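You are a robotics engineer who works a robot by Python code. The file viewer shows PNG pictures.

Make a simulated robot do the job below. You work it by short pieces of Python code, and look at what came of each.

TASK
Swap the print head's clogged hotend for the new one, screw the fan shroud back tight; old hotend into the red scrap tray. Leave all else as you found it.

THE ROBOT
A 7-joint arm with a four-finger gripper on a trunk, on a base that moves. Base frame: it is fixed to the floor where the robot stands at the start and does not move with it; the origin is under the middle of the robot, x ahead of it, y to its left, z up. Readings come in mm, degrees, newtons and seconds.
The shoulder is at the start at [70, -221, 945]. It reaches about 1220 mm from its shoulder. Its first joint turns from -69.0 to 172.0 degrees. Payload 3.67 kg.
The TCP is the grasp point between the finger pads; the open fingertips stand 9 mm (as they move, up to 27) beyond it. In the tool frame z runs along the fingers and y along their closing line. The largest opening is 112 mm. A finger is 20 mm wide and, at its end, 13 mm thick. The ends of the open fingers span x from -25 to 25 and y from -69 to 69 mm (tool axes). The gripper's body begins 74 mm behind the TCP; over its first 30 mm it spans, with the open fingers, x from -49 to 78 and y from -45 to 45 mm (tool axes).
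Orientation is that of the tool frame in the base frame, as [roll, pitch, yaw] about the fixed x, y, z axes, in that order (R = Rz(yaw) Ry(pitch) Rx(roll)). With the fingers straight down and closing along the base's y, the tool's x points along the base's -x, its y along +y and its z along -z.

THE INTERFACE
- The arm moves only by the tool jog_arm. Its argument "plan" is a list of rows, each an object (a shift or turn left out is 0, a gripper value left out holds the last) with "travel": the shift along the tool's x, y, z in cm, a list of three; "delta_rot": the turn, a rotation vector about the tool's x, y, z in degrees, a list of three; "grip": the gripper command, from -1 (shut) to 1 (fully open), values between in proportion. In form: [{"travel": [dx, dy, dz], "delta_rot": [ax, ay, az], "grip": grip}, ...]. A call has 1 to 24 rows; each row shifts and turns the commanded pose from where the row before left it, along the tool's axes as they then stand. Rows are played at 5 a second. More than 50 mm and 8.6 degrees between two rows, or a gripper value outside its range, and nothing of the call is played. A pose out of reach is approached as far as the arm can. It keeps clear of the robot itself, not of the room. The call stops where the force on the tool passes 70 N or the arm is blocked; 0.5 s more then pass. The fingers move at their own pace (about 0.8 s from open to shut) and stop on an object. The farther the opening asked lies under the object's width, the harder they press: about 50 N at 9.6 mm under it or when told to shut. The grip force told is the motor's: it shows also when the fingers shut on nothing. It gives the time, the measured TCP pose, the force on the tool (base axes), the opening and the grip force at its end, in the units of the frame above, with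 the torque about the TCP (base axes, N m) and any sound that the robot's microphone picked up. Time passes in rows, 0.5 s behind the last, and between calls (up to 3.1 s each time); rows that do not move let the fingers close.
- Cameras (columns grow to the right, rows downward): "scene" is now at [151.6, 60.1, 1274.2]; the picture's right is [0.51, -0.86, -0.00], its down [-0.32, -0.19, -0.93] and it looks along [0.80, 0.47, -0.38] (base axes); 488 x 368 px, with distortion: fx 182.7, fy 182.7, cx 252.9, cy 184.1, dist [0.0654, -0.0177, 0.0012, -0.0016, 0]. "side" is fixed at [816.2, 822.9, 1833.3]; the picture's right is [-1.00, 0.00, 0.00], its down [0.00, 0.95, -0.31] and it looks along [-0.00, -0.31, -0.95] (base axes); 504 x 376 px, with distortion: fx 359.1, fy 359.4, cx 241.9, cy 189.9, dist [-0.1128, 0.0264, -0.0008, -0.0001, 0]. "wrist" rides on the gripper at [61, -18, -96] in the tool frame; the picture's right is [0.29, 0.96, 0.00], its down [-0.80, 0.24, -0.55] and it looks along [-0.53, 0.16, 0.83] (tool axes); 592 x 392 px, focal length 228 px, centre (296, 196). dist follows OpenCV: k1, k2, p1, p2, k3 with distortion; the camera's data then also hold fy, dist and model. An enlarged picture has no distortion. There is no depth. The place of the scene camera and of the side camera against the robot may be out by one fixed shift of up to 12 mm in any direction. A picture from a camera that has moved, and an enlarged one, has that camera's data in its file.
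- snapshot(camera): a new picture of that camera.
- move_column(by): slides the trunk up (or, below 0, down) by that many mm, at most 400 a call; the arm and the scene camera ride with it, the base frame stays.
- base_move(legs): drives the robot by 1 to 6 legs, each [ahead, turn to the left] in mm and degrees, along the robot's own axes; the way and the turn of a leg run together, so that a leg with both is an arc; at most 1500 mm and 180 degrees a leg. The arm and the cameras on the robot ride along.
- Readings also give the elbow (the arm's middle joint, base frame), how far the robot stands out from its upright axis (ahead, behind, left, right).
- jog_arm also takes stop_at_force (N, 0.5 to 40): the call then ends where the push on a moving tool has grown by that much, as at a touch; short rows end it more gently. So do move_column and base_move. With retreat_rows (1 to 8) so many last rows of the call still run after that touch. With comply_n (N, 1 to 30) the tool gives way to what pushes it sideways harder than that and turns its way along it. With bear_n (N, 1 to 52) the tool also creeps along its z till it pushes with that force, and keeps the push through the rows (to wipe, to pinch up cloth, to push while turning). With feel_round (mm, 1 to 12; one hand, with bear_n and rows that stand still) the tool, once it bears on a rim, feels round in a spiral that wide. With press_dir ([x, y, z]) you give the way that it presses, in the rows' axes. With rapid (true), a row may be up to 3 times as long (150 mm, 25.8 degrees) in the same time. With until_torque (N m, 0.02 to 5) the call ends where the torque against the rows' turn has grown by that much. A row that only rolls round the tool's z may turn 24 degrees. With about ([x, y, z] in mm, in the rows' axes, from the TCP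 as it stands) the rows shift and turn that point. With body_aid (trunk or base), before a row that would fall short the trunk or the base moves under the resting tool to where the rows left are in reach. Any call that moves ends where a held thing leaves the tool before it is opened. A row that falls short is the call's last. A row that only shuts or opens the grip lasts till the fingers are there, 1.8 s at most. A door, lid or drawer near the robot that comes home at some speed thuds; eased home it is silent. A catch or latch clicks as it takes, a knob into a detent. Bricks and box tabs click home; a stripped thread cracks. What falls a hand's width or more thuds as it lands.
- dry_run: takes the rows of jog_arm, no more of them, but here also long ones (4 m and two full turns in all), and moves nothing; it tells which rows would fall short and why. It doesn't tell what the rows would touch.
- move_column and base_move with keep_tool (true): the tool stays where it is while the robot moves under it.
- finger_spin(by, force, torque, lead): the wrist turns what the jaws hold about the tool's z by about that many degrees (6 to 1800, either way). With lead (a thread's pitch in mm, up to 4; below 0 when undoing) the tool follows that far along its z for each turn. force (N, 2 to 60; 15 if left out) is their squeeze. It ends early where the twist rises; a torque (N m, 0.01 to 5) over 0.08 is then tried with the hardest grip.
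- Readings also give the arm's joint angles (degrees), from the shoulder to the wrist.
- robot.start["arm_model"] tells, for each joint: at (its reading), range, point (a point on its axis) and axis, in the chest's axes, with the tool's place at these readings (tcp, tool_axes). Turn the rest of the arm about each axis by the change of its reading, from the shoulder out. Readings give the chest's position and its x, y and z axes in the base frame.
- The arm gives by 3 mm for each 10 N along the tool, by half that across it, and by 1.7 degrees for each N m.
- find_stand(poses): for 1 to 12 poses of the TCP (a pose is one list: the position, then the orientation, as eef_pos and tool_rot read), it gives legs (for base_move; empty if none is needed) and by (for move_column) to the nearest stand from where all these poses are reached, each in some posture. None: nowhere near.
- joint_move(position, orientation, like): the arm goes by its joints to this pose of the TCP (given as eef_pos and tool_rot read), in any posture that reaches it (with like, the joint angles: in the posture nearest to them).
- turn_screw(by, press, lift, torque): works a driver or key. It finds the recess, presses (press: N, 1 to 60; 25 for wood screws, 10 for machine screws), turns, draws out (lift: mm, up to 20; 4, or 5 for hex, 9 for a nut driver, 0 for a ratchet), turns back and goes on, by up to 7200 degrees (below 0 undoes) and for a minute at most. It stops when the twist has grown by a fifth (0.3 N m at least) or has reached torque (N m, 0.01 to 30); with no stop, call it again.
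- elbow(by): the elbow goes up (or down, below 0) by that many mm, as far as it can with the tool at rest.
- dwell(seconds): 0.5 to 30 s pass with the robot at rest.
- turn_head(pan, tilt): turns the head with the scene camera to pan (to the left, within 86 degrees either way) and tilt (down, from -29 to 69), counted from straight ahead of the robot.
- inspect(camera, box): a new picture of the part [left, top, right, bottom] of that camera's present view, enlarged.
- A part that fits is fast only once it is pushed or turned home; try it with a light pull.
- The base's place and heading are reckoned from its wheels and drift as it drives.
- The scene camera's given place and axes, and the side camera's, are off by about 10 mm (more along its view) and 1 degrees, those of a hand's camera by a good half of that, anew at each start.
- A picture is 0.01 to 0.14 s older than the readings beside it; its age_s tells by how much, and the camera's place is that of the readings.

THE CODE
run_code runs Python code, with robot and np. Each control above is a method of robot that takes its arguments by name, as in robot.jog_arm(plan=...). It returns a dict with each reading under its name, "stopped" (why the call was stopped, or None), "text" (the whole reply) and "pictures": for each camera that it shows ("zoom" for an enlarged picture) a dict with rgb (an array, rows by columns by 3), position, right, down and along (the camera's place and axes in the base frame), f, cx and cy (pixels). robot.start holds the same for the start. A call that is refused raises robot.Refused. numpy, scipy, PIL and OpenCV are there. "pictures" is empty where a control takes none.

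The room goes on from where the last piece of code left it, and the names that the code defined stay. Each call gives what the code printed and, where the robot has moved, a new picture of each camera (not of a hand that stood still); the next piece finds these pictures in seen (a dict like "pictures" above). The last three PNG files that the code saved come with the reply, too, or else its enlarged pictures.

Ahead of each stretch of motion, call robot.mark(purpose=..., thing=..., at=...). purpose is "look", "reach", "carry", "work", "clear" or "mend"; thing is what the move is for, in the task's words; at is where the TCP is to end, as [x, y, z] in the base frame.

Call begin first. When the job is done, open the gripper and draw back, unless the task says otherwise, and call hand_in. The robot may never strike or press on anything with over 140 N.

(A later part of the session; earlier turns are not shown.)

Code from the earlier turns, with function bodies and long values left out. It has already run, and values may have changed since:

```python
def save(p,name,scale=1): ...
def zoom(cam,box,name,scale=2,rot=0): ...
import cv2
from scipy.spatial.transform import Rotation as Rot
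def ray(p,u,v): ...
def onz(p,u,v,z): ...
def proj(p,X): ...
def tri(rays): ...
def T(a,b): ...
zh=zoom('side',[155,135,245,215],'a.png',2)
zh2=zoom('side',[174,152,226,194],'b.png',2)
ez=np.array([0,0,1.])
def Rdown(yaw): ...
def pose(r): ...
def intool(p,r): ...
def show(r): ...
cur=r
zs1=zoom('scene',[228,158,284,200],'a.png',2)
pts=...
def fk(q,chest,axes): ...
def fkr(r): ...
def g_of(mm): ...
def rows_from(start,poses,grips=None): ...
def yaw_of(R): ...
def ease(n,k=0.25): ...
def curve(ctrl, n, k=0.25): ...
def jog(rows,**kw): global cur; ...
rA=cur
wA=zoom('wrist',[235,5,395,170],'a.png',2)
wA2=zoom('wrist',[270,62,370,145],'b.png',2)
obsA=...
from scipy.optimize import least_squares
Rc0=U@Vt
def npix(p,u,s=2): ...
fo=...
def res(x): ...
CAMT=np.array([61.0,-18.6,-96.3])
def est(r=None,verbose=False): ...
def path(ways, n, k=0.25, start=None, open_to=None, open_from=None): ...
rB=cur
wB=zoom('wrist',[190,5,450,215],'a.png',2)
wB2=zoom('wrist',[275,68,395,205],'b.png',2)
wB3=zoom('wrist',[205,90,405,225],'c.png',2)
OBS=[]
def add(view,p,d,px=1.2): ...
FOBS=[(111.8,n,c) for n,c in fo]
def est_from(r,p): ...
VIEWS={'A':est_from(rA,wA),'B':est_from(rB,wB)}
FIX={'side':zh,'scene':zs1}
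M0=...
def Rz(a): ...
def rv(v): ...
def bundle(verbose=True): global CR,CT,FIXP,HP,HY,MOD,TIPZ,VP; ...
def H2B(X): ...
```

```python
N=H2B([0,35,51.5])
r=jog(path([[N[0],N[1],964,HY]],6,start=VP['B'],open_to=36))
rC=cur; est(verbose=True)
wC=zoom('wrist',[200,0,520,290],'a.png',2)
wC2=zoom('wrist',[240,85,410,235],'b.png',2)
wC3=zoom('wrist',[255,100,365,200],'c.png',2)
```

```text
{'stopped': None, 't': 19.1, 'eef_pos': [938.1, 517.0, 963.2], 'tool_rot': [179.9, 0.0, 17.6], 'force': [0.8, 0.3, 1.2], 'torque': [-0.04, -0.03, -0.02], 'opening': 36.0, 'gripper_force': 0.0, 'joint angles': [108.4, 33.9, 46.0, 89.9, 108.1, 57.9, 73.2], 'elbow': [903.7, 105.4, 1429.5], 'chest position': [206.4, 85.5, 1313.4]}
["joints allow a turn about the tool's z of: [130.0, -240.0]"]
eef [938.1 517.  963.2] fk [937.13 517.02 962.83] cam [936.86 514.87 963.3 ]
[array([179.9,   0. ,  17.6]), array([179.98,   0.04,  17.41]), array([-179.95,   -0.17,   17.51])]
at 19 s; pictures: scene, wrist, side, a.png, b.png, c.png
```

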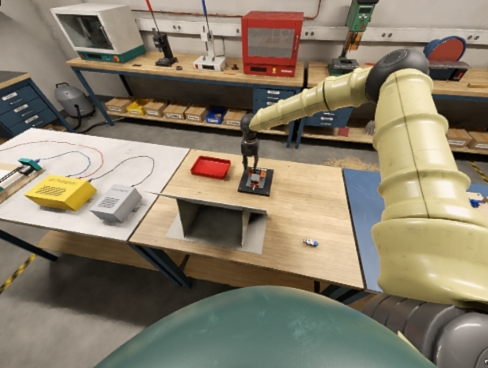

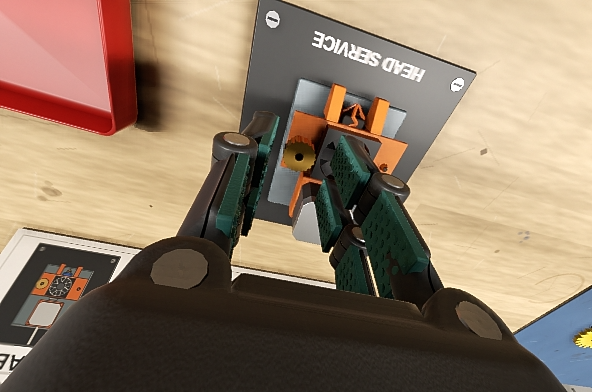

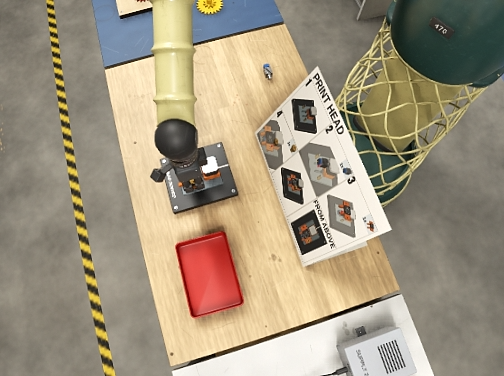

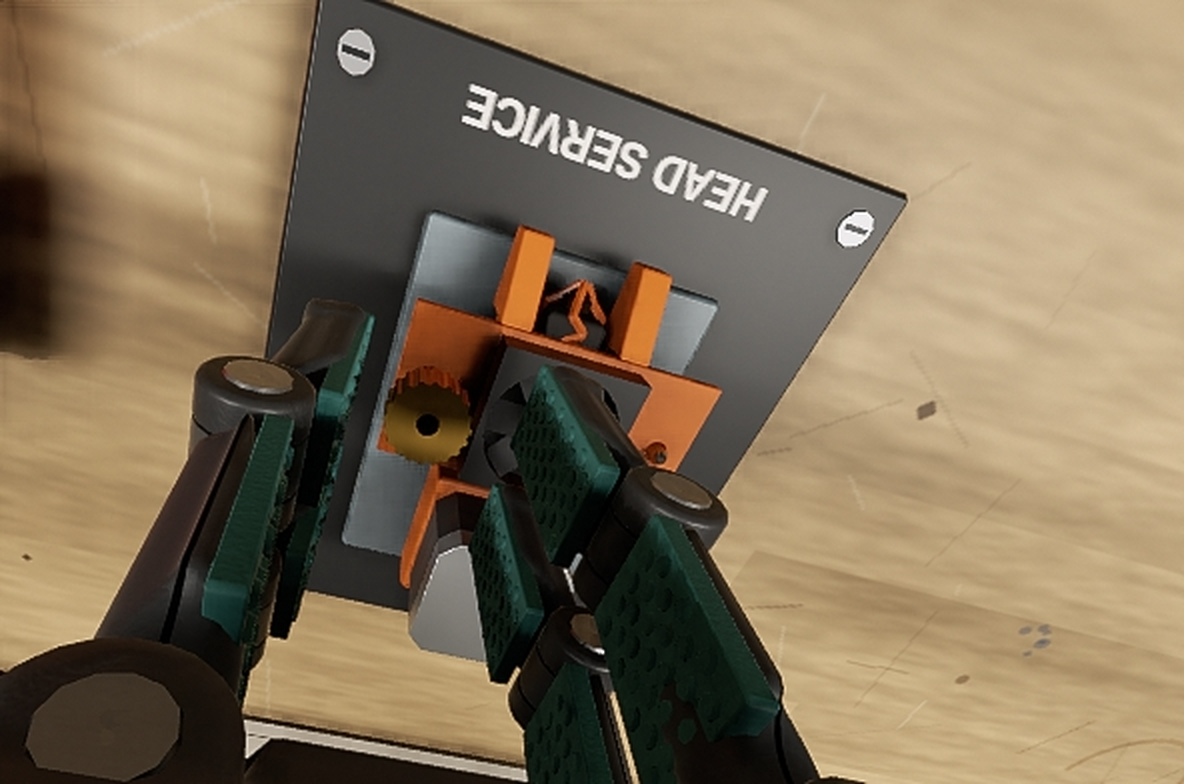

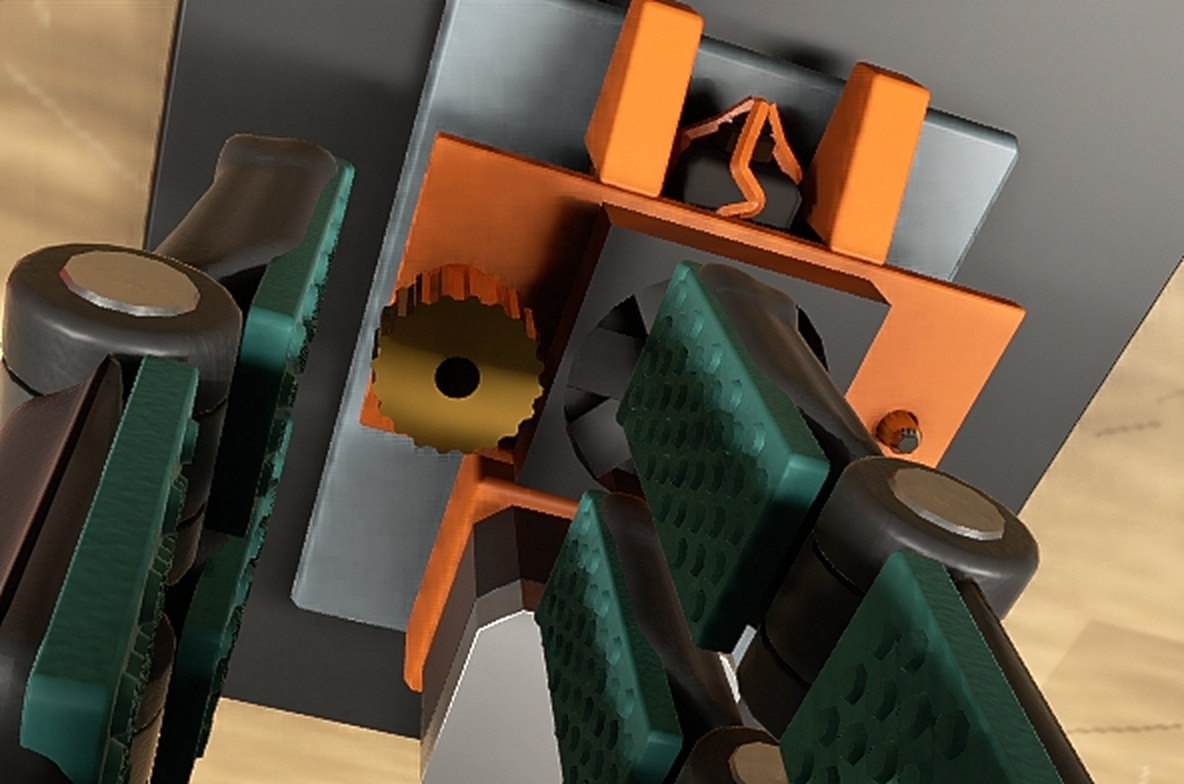

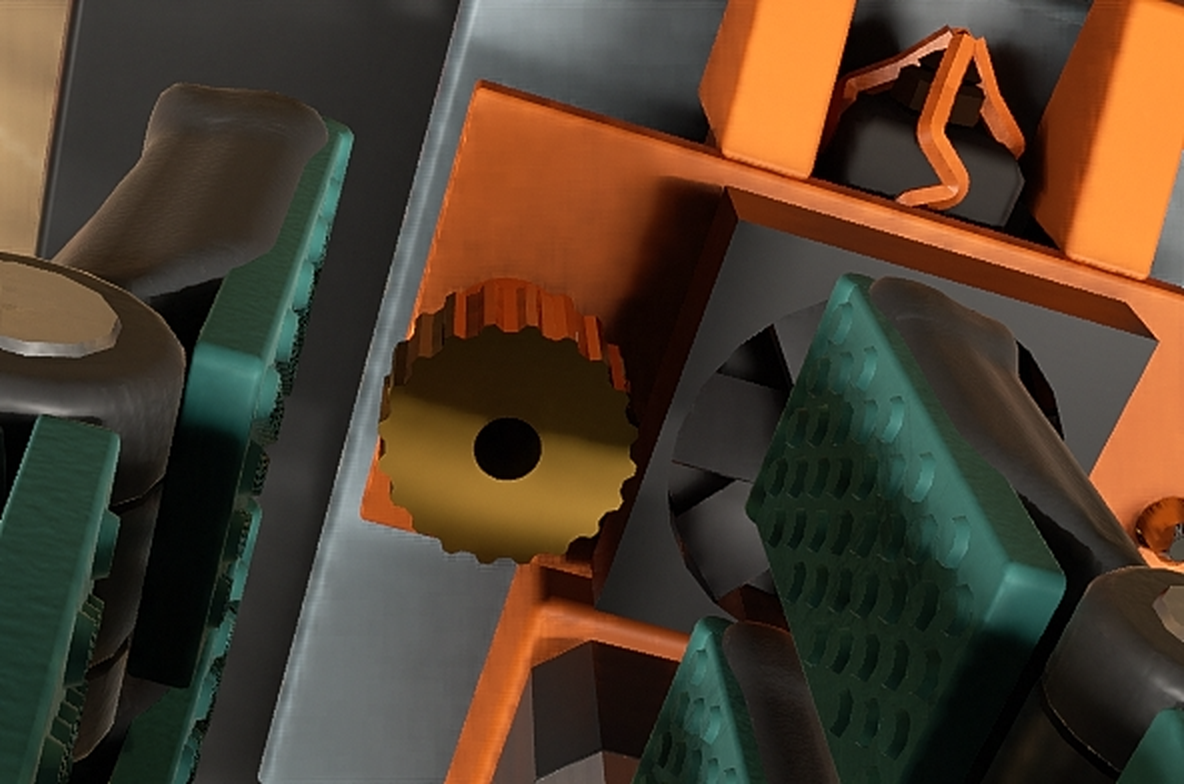

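```python
add('C',wC,{'s_farL':(356,52),'s_farR':(854.5,229)})
add('C',wC2,{'nut':(457.5,377),'pin':(907,442),'sh_farL':(437,138),'sh_farR':(1027,312),'sh_nearL':(359,424),'f_farL':(610,226),'f_farR':(892,304),'f_nearL':(517,482),'m1':(523,611),'m2':(476,631)},1.5)
for u,c in [((356,166),(1,1,-1)),((680,260),(1,1,1)),((615,417),(1,0,1)),((586,490),(-1,0,1)),((534,617),(-1,1,1))]:
    FOBS.append((36.0,npix(wC2,u),c))
VIEWS['C']=est_from(rC,wC)
bundle()
def tool_in_head(tp):
    t,R=tp; H=Rz(HY); return H.T@(t-HP), Rot.from_matrix(H.T@R).as_euler('xyz',degrees=True)
print(tool_in_head(VP['C']))
t,R=VP['C']; print('nut in tool',R.T@(H2B(MOD['nut'])-t))
def camH(p,tp):
    # picture p with its camera placed in the head frame
    t,R=tp; H=Rz(HY); q=dict(p); q['position']=H.T@(t+R@CT-HP); A=H.T@R@CR
    q['right'],q['down'],q['along']=A[:,0],A[:,1],A[:,2]; return q
q=camH(wC3,VP['C'])
for u in [(379,440),(637,455),(474,448),(541,449),(505,326),(505,564)]: print(u,onz(q,u[0]/2,u[1]/2,51.4))
for z in (40,41,42,43,44): print(z,2*proj(q,[12,35+3,z]))
```

```text
rms 0.4592335598696401 max 2.2044166632561013
head [948.16 482.44 873.53] 17.605755265349963 [0.52 0.6  1.25 0.11]
cam [  59.7   -18.72 -100.48] [ 0.03 -0.22  0.59] [0.35 0.39 0.57 0.14 0.14 0.09]
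fingers [24.97  4.92  0.08] {36.0: np.float64(26.53009203707599), 80.1: np.float64(20.995866988903497), 111.8: np.float64(9.033796528051198)}
A [-0.37 -0.29 -0.16 -0.03  0.01  0.01]
B [ 0.25  0.22 -0.06  0.03  0.01 -0.02]
C [ 0.15  0.04  0.23 -0.   -0.01  0.  ]
side [-9.82  9.21 -2.68  0.03  0.02  0.66]
scene [-5.06  2.38  0.51 -0.1   0.21  0.7 ]
s_farR [ 67.72 -72.45  -3.21]
s_farL [67.72 73.01 -3.21]
s_nearR [-97.89 -72.45  -3.21]
s_nearL [-97.88  73.01  -3.21]
nut [-0.03 34.96 51.37]
fan [ 0.   -0.   37.03]
pin [ -0.08 -35.04  31.62]
motor [-53.06  -0.1   49.92]
sh_nearL [-22.02  43.87  26.75]
sh_nearR [-22.01 -43.85  26.81]
sh_farR [ 21.75 -43.79  26.99]
sh_farL [21.62 43.98 27.45]
f_nearL [-20.09  19.85  36.51]
f_nearR [-19.83 -20.11  37.05]
f_farR [ 19.85 -20.17  36.34]
f_farL [19.75 20.25 37.66]
m1 [-32.19  15.7   51.22]
m2 [-37.43  20.95  51.22]
m3 [-32.13 -15.56  50.82]
m4 [-36.97 -20.35  51.94]
(array([ 0.11, 35.53, 89.81]), array([179.97,  -0.05,  -0.1 ]))
nut in tool [-0.17  0.56 38.44]
(379, 440) [-2.28 45.57 51.4 ]
(637, 455) [ 2.39 24.37 51.4 ]
(474, 448) [-0.78 37.73 51.4 ]
(541, 449) [ 0.68 32.3  51.4 ]
(505, 326) [10.14 38.23 51.4 ]
(505, 564) [-10.58  32.13  51.4 ]
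40 [512.51 258.43]
41 [512.67 262.32]
42 [512.82 266.24]
43 [512.98 270.21]
44 [513.13 274.22]
at 19 s; pictures: none, as the robot has not moved
```

```python
r=jog(path([[*H2B([0,35,68]),HY]],4,start=VP['C']),stop_at_force=8)
rD=cur
wD=zoom('wrist',[200,0,520,290],'a.png',2)
wD2=zoom('wrist',[240,105,410,255],'b.png',2)
def find_screws(p,tp,names=('s_farL','s_farR','s_nearL','s_nearR'),verbose=False):
    q=camH(p,tp); g=p['rgb'].astype(np.float32).mean(2); out={}
    for n in names:
        # rectified patch round the screw, match a ring edge
        c=MOD[n]; s=0.1; k=110
        gx,gy=np.meshgrid(np.arange(-k,k+1)*s,np.arange(-k,k+1)*s)
        X=np.stack([c[0]+gx,c[1]+gy,np.full_like(gx,c[2])],-1)-q['position']
        u=(X@q['right'])/(X@q['along'])*q['f']+q['cx']-.5; v=(X@q['down'])/(X@q['along'])*q['f']+q['cy']-.5
        if u.min()<0 or v.min()<-20 or u.max()>g.shape[1] or v.max()>g.shape[0]: continue
        pa=cv2.remap(g,u.astype(np.float32),v.astype(np.float32),cv2.INTER_LINEAR)
        yy,xx=np.mgrid[-62:63,-62:63]*s; rr=np.hypot(xx,yy)
        Tm=((rr>3.2)&(rr<4.7)).astype(np.float32); Tn=((rr>4.9)&(rr<6.1)).astype(np.float32); Tm=Tm/Tm.sum()-Tn/Tn.sum()
        m=cv2.matchTemplate(pa,Tm,cv2.TM_CCORR); j,i=np.unravel_index(m.argmax(),m.shape)
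        X=c+np.array([(i+62-k)*s,(j+62-k)*s,0]); out[n]=tuple(2*proj(q,X))
        if verbose: print(n,np.array(out[n]),m.max())
    return out
find_screws(wC,VP['C'],verbose=True)
find_screws(wD,est_from(rD,wD),verbose=True)
```

```text
{'stopped': None, 't': 20.4, 'eef_pos': [937.7, 514.6, 942.2], 'tool_rot': [179.9, 0.0, 17.6], 'force': [-0.6, -0.2, 0.0], 'torque': [-0.01, -0.01, -0.01], 'opening': 36.0, 'gripper_force': 0.0, 'joint angles': [107.0, 33.5, 45.6, 89.4, 107.4, 56.6, 73.4], 'elbow': [906.0, 107.9, 1422.1], 'chest position': [206.6, 85.4, 1313.4]}
["joints allow a turn about the tool's z of: [130.0, -240.0]"]
s_farL [356.29  52.5 ] 106.95348
s_farR [855.62 229.72] 111.09842
s_nearL [257.39 571.99] 5.716893
s_nearR [601.22 645.84] 33.401543
s_farR [903.79 236.15] 122.04633
s_nearL [234.6  592.48] 6.85969
s_nearR [599.29 675.81] 15.998369
at 20 s; pictures: scene, wrist, side, a.png, b.png
```

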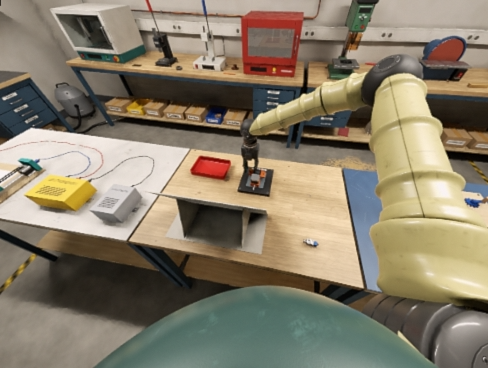

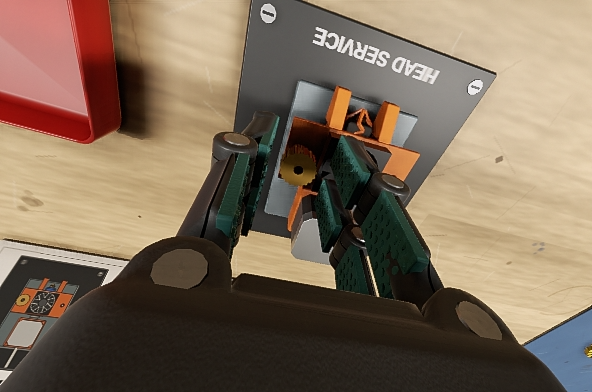

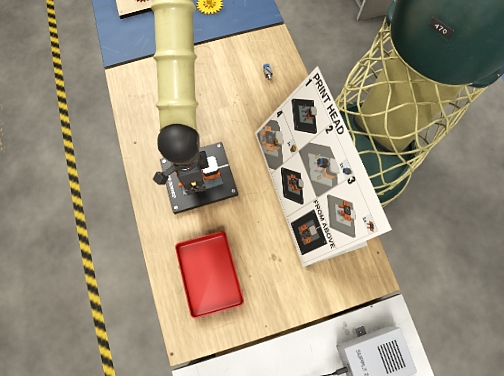

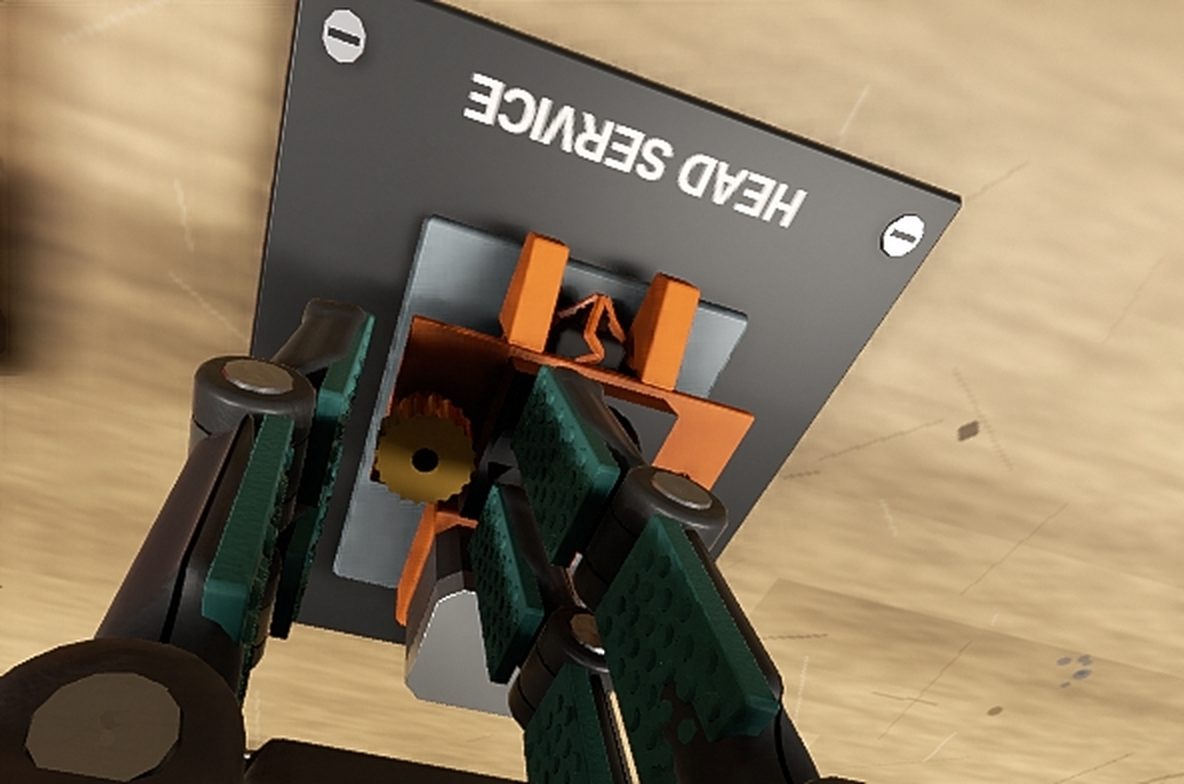

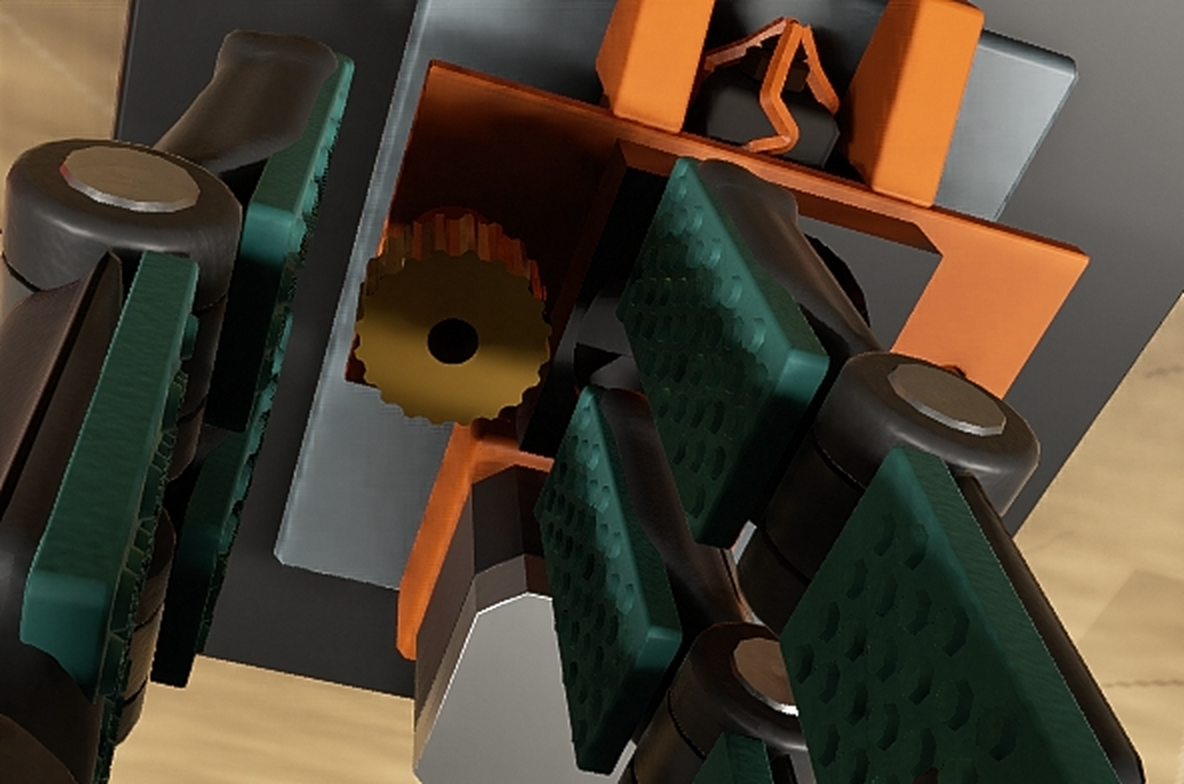

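```python
add('D',wD,{'s_farL':(344,36),'s_farR':(903,235.5)})
add('D',wD2,{'nut':(452,340.5),'sh_farL':(428,68),'sh_farR':(1091,258),'sh_nearL':(346,378),'f_farR':(944,254),'m1':(528,593),'m2':(476,613)},1.5)
VIEWS['D']=est_from(rD,wD)
bundle(False)
print(tool_in_head(VP['D']))
t,R=VP['D']; print('nut in tool',R.T@(H2B(MOD['nut'])-t))
```

```text
rms 0.4604340393401414 max 2.2042909986653645
head [948.29 482.47 873.51] 17.626161544629728 [0.45 0.52 1.04 0.1 ]
cam [  59.67  -18.71 -100.49] [ 0.04 -0.21  0.59] [0.34 0.37 0.57 0.13 0.13 0.08]
fingers [24.97  4.91  0.08] {36.0: np.float64(26.533543330479908), 80.1: np.float64(20.997622065299524), 111.8: np.float64(9.03406859129397)}
A [-0.29 -0.27 -0.12 -0.04  0.    0.02]
B [ 0.35  0.25 -0.09  0.03  0.   -0.  ]
C [ 0.25  0.08  0.17 -0.01 -0.02  0.01]
D [-0.27 -0.08  0.06  0.01  0.02 -0.04]
side [-10.23   9.38  -2.58   0.03  -0.     0.68]
scene [-5.14  2.35  0.57 -0.12  0.19  0.72]
(array([-0.97, 34.51, 68.76]), array([179.95,  -0.  ,  -0.12]))
nut in tool [ 0.93 -0.53 17.44]
at 20 s; pictures: none, as the robot has not moved
```

```python
r=jog([{'travel':[0.09,-0.05,0.03],'grip':g_of(27)}])
robot.mark(purpose='work',thing='thumb nut of the fan shroud',at=[float(x) for x in H2B([0,35,68.5])])
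r=robot.finger_spin(by=-360,force=30,torque=1.0,lead=-0.8); cur=r; show(r)
rE=cur; est(verbose=True)
wE=zoom('wrist',[200,0,520,290],'a.png',2)
wE2=zoom('wrist',[240,105,410,255],'b.png',2)
```

```text
{'stopped': None, 't': 21.1, 'eef_pos': [937.8, 516.8, 941.9], 'tool_rot': [-180.0, 0.0, 17.9], 'force': [-1.1, -1.1, -0.2], 'torque': [0.0, -0.01, 0.0], 'opening': 27.2, 'gripper_force': 0.1, 'joint angles': [106.8, 33.4, 45.7, 89.1, 107.5, 56.6, 72.9], 'elbow': [909.4, 109.4, 1420.8], 'chest position': [206.5, 85.3, 1313.4]}
["joints allow a turn about the tool's z of: [130.0, -240.0]"]
{'stopped': None, 't': 37.7, 'eef_pos': [937.5, 516.3, 943.7], 'tool_rot': [-179.8, -0.2, -161.9], 'force': [-0.1, -0.6, -0.1], 'torque': [0.02, -0.01, 0.02], 'opening': 28.3, 'gripper_force': 0.0, 'joint angles': [100.7, 37.4, 56.4, 89.1, 100.0, 63.7, -105.5], 'elbow': [922.1, 85.2, 1378.2], 'chest position': [206.6, 85.4, 1313.4]}
['mean force: [-0.25, -0.25, -0.11]', 'fingers rolled: -360.0', 'strokes: 3']
eef [937.5 516.3 943.7] fk [936.82 517.72 942.94] cam [937.09 516.6  943.58]
[array([-179.8,   -0.2, -161.9]), array([-179.77,   -0.13, -161.83]), array([-179.69,   -0.31, -161.77])]
at 38 s; pictures: scene, wrist, side, a.png, b.png
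```

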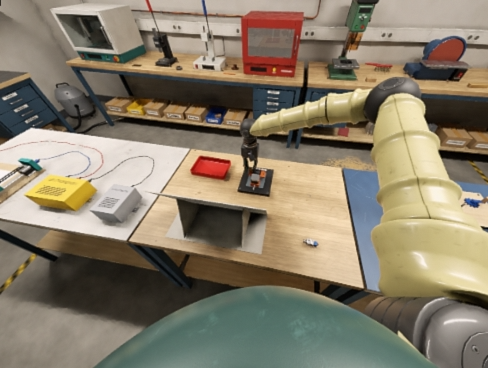

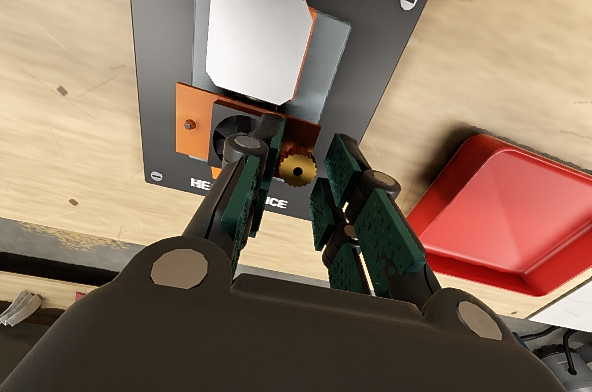

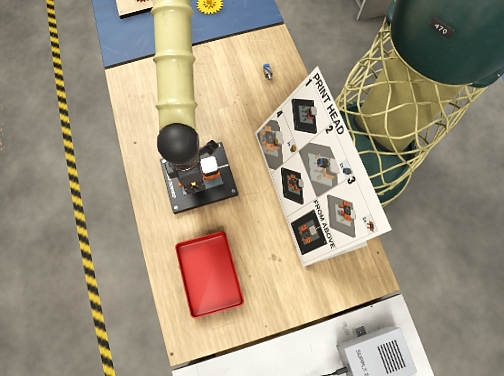

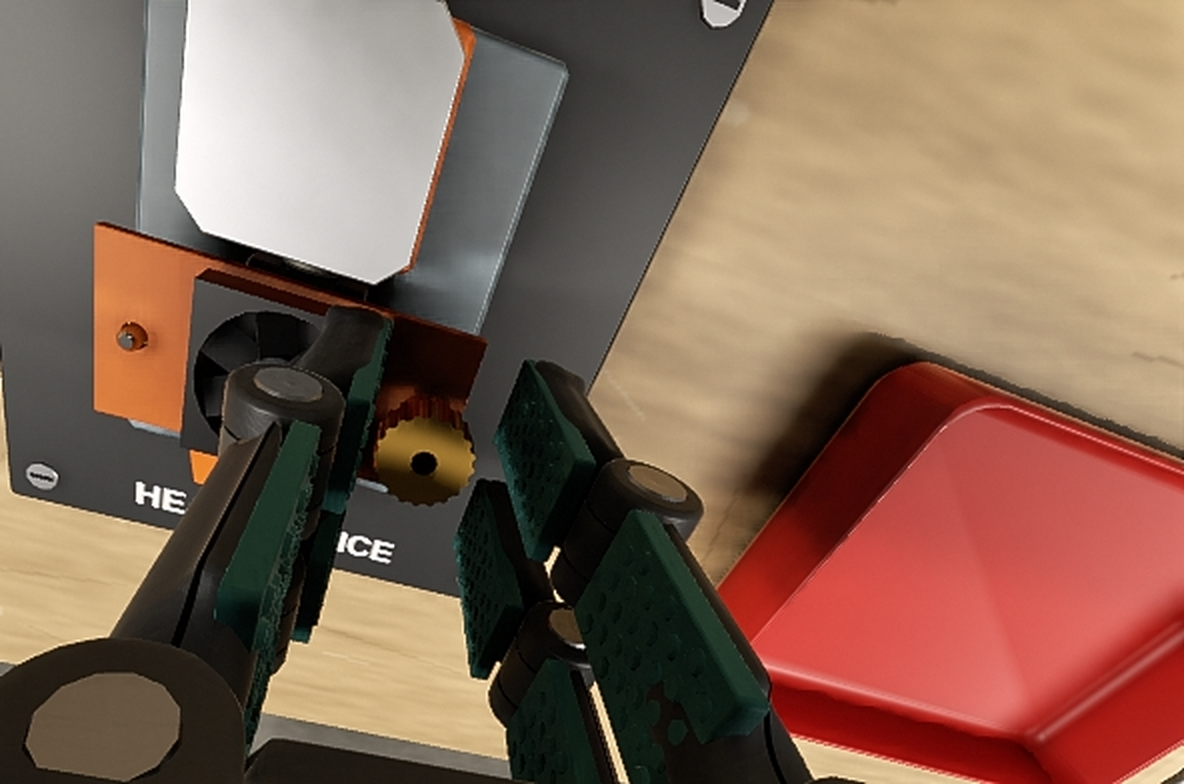

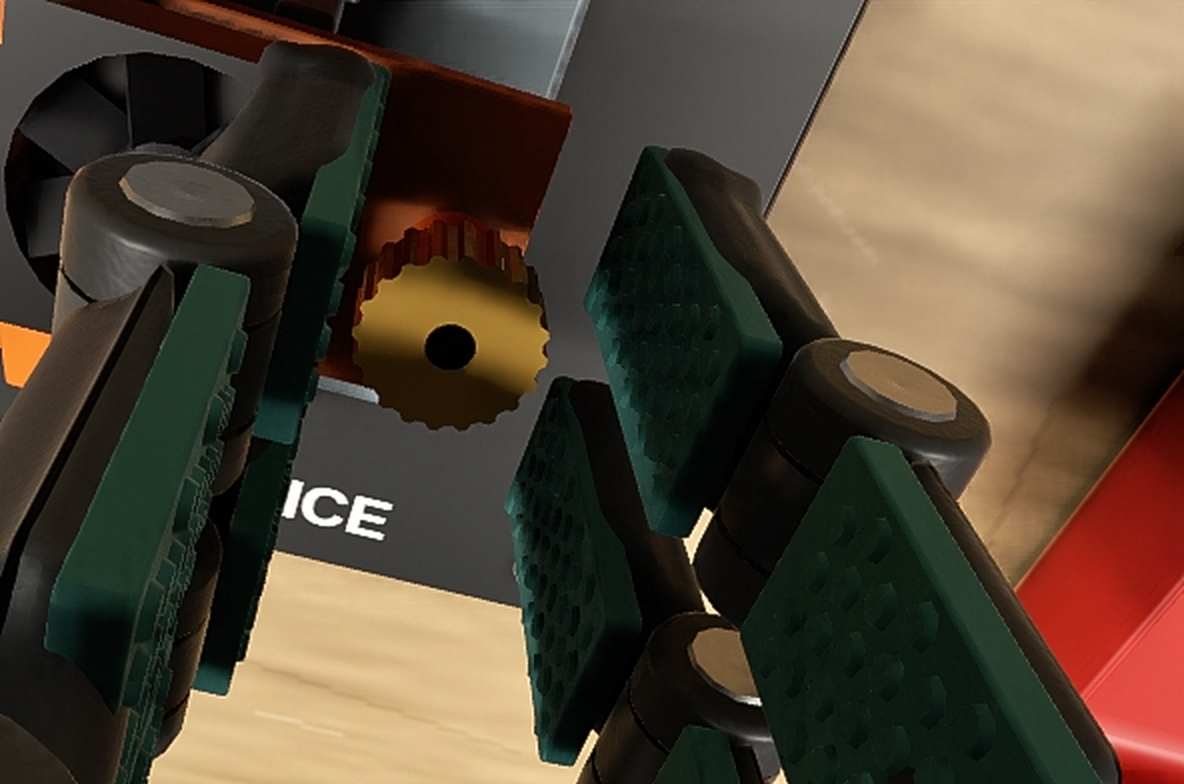

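```python
wE3=zoom('wrist',[135,0,435,200],'a.png',2)
add('E',wE,{'s_farR':(41.5,475.5),'pin':(127,340),'sh_nearR':(94,229),'sh_farR':(93,410),'m4':(174,191),'m3':(201,232),'m1':(373,284),'m2':(409,262)},1.3)
add('E',wE2,{'sh_nearL':(573,118)},2)
VIEWS['E']=est_from(rE,wE)
bundle(False)
print(tool_in_head(VP['E']))
q=camH(wE2,VP['E'])
print(tri([ray(q,450/2,346.5/2),(np.array([*MOD['nut'][:2],0]),ez)]),MOD['nut'])
```

```text
rms 0.5251626043686299 max 3.4868601344017014
head [948.27 482.64 873.99] 17.60398647236747 [0.36 0.4  0.84 0.1 ]
cam [  59.61  -18.66 -100.51] [ 0.06 -0.18  0.59] [0.31 0.29 0.53 0.1  0.11 0.08]
fingers [24.96  4.91  0.07] {36.0: np.float64(26.5405764157413), 80.1: np.float64(21.000473714243657), 111.8: np.float64(9.034922593426572)}
A [-0.3  -0.32 -0.11 -0.03 -0.01  0.02]
B [ 0.28  0.29 -0.06  0.03  0.   -0.01]
C [ 0.2   0.16  0.23 -0.01 -0.02  0.01]
D [-0.31  0.    0.14  0.01  0.02 -0.04]
E [ 0.16 -0.16 -0.19 -0.01 -0.01  0.02]
side [-11.48   8.73  -2.95   0.06  -0.08   0.68]
scene [-4.19  3.49  1.38 -0.16  0.26  0.69]
(array([-0.15, 35.8 , 69.23]), array([-179.74,   -0.21, -179.42]))
(array([-0.07, 35.06, 51.27]), [0.09, 0.09]) [-0.04 34.97 51.06]
at 38 s; pictures: a.png
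```

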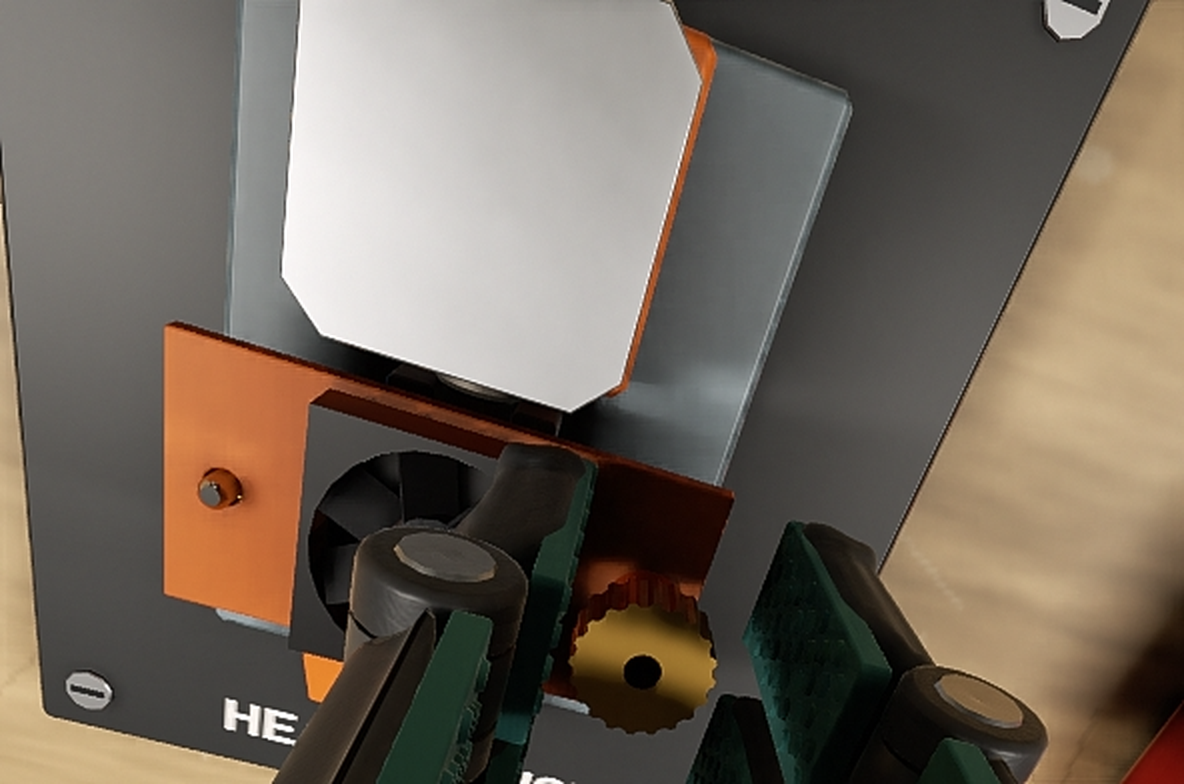

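```python
r=robot.finger_spin(by=-900,force=30,torque=1.0,lead=-0.8); cur=r; show(r)
rF=cur; est(verbose=True)
wF=zoom('wrist',[135,0,520,270],'a.png',2)
wF2=zoom('wrist',[240,105,410,255],'b.png',2)
```

```text
{'stopped': None, 't': 78.5, 'eef_pos': [938.3, 516.7, 945.9], 'tool_rot': [-179.6, 0.4, -161.2], 'force': [0.1, -0.2, -0.1], 'torque': [0.04, -0.01, 0.0], 'opening': 28.3, 'gripper_force': 0.1, 'joint angles': [102.1, 37.0, 54.5, 89.5, 100.4, 62.5, -105.7], 'elbow': [917.3, 86.8, 1384.0], 'chest position': [206.6, 85.3, 1313.4]}
['mean force: [0.27, 0.62, -0.06]', 'fingers rolled: -900.0', 'strokes: 6']
eef [938.3 516.7 945.9] fk [938.77 516.49 945.59] cam [937.96 516.37 944.92]
[array([-179.6,    0.4, -161.2]), array([-179.73,    0.59, -161.38]), array([-179.64,    0.32, -161.21])]
at 78 s; pictures: scene, wrist, side, a.png, b.png
```

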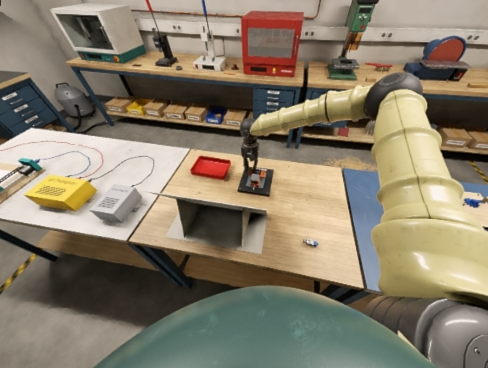

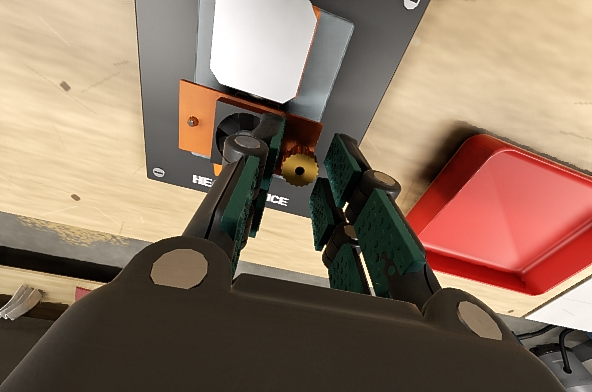

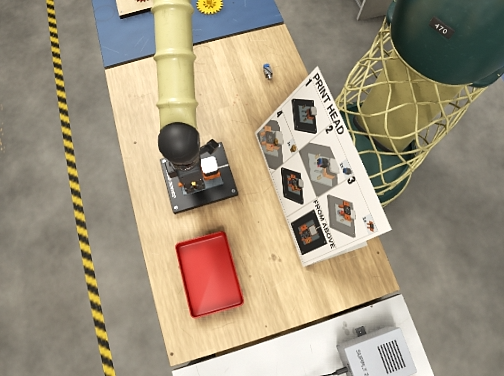

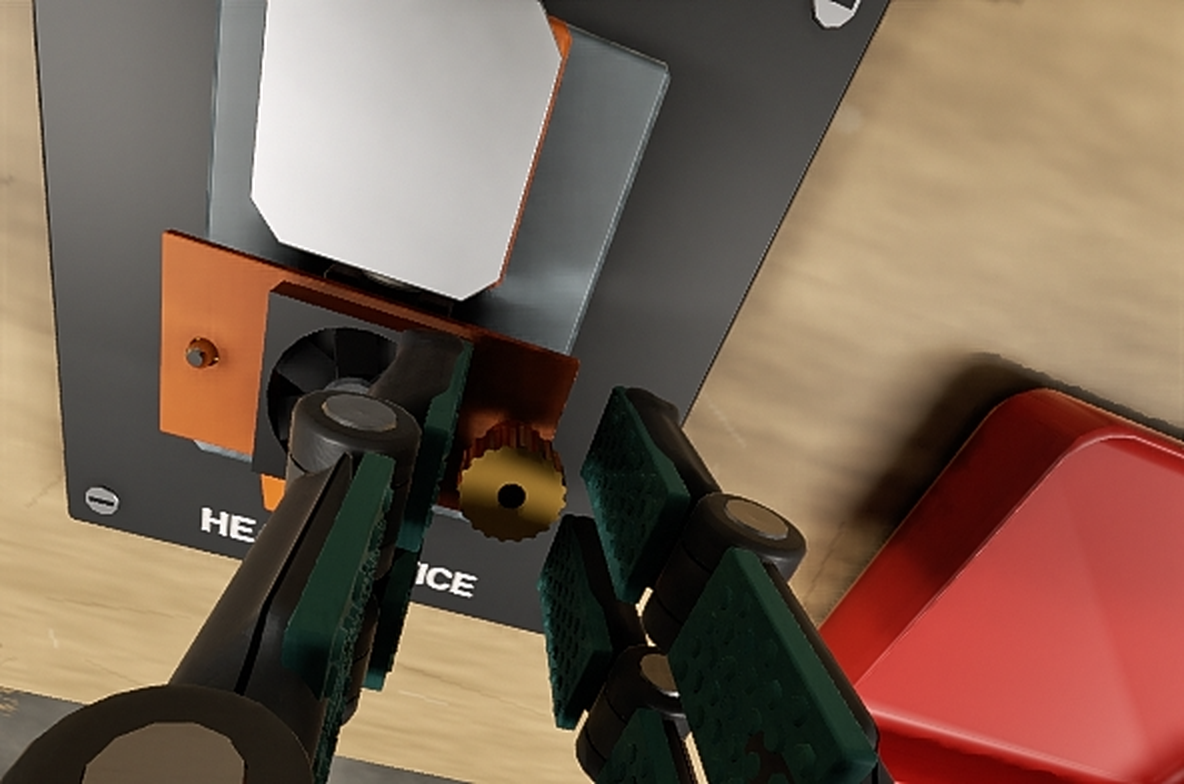

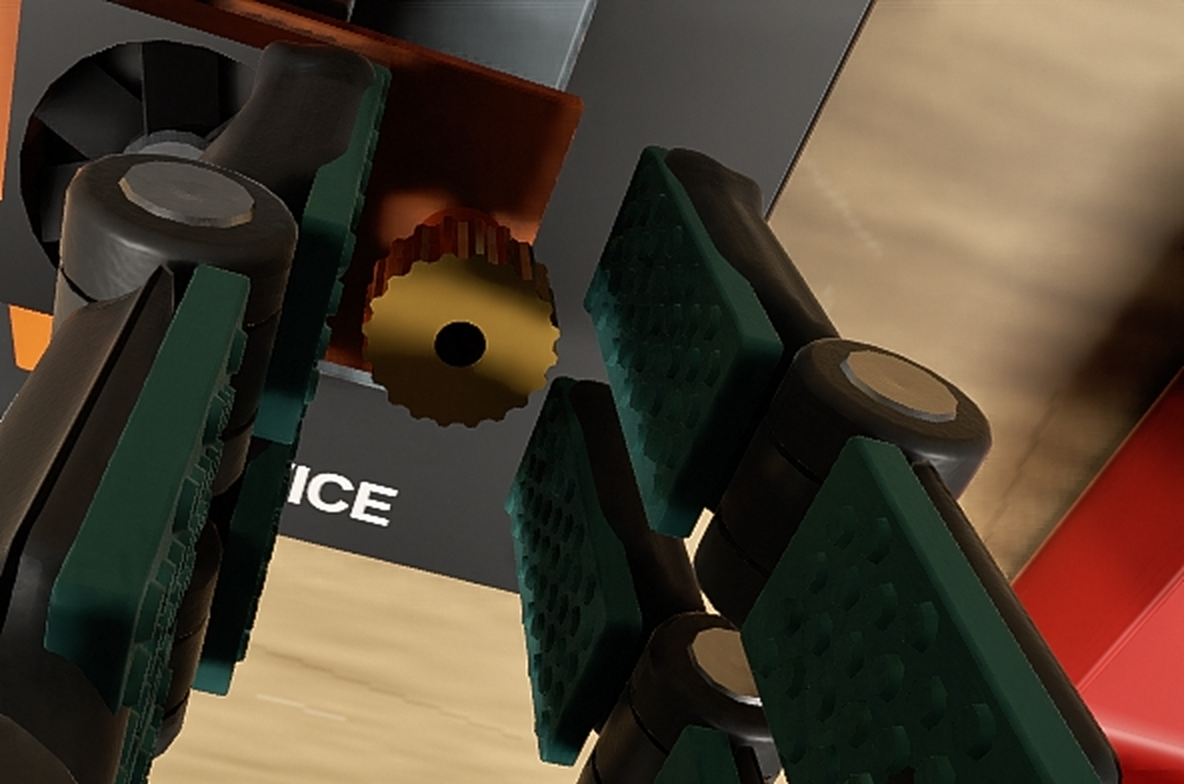

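```python
def locate(r,obs,verbose=True,model=None):
    # obs: list of (picture, {name:(u,v)}); gives the tool's pose from the head's known points
    t0_,R0_=est_from(r,obs[0][0]); M=model or MOD
    def f(x):
        tp=(t0_+x[:3],rv(x[3:])@R0_); out=list(x[:3]/0.7)+list(x[3:]/0.1)
        for p,d in obs:
            q=camH(p,tp)
            for n,u in d.items(): out+=list((2*proj(q,M[n])-u)/1.2)
        return np.array(out)
    s=least_squares(f,np.zeros(6),loss='soft_l1',f_scale=2); tp=(t0_+s.x[:3],rv(s.x[3:])@R0_)
    if verbose: print('corr',s.x,'res',s.fun[6:]); print('tool in head',tool_in_head(tp))
    return tp
tpF=locate(rF,[(wF,{'s_farR':(101.5,500),'pin':(196,357),'m4':(250,197),'m3':(278,241),'m1':(460,301),'m2':(497,280)})])
q=camH(wF2,tpF); print(tri([ray(q,460.5/2,344/2),(np.array([*MOD['nut'][:2],0]),ez)]))
q=camH(wF,tpF); print([onz(q,u[0]/2,u[1]/2,27) for u in[(162,235),(160,430),(579,367)]])
```

```text
corr [-0.44 -0.4   0.15 -0.03 -0.03  0.06] res [ 0.02  0.62 -1.07 -0.43 -0.1   1.51  0.43  0.68 -0.24 -0.77  0.67 -1.95]
tool in head (array([ 0.24, 35.05, 71.63]), array([-179.62,    0.46, -178.81]))
(array([-0.11, 35.17, 53.75]), [0.21, 0.21])
[array([-21.06, -43.88,  27.  ]), array([ 21.61, -43.47,  27.  ]), array([-21.34,  44.08,  27.  ])]
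at 78 s; pictures: none, as the robot has not moved
```

```python
r=robot.finger_spin(by=-1800,force=30,torque=1.0,lead=-0.8); cur=r; show(r)
rG=cur; est(verbose=True)
wG=zoom('wrist',[135,0,520,270],'a.png',2)
wG2=zoom('wrist',[240,105,410,255],'b.png',2)
```

```text
{'stopped': 'it has come off its thread and is still held', 't': 89.3, 'eef_pos': [937.8, 516.2, 952.1], 'tool_rot': [-179.6, 0.3, -121.3], 'force': [-0.2, 0.0, -0.2], 'torque': [-0.02, 0.03, 0.0], 'opening': 18.5, 'gripper_force': 50.4, 'joint angles': [101.4, 37.8, 56.5, 89.8, 99.5, 63.8, -145.5], 'elbow': [919.5, 81.4, 1378.2], 'chest position': [206.5, 85.4, 1313.4]}
['fingers rolled: -220.0', 'strokes: 2', 'stopped: it has come off its thread and is still held']
eef [937.8 516.2 952.1] fk [937.78 517.16 951.77] cam [938.87 516.55 949.31]
[array([-179.6,    0.3, -121.3]), array([-179.65,    0.42, -121.38]), array([-179.58,    0.23, -121.27])]
at 89 s; pictures: scene, wrist, side, a.png, b.png
```

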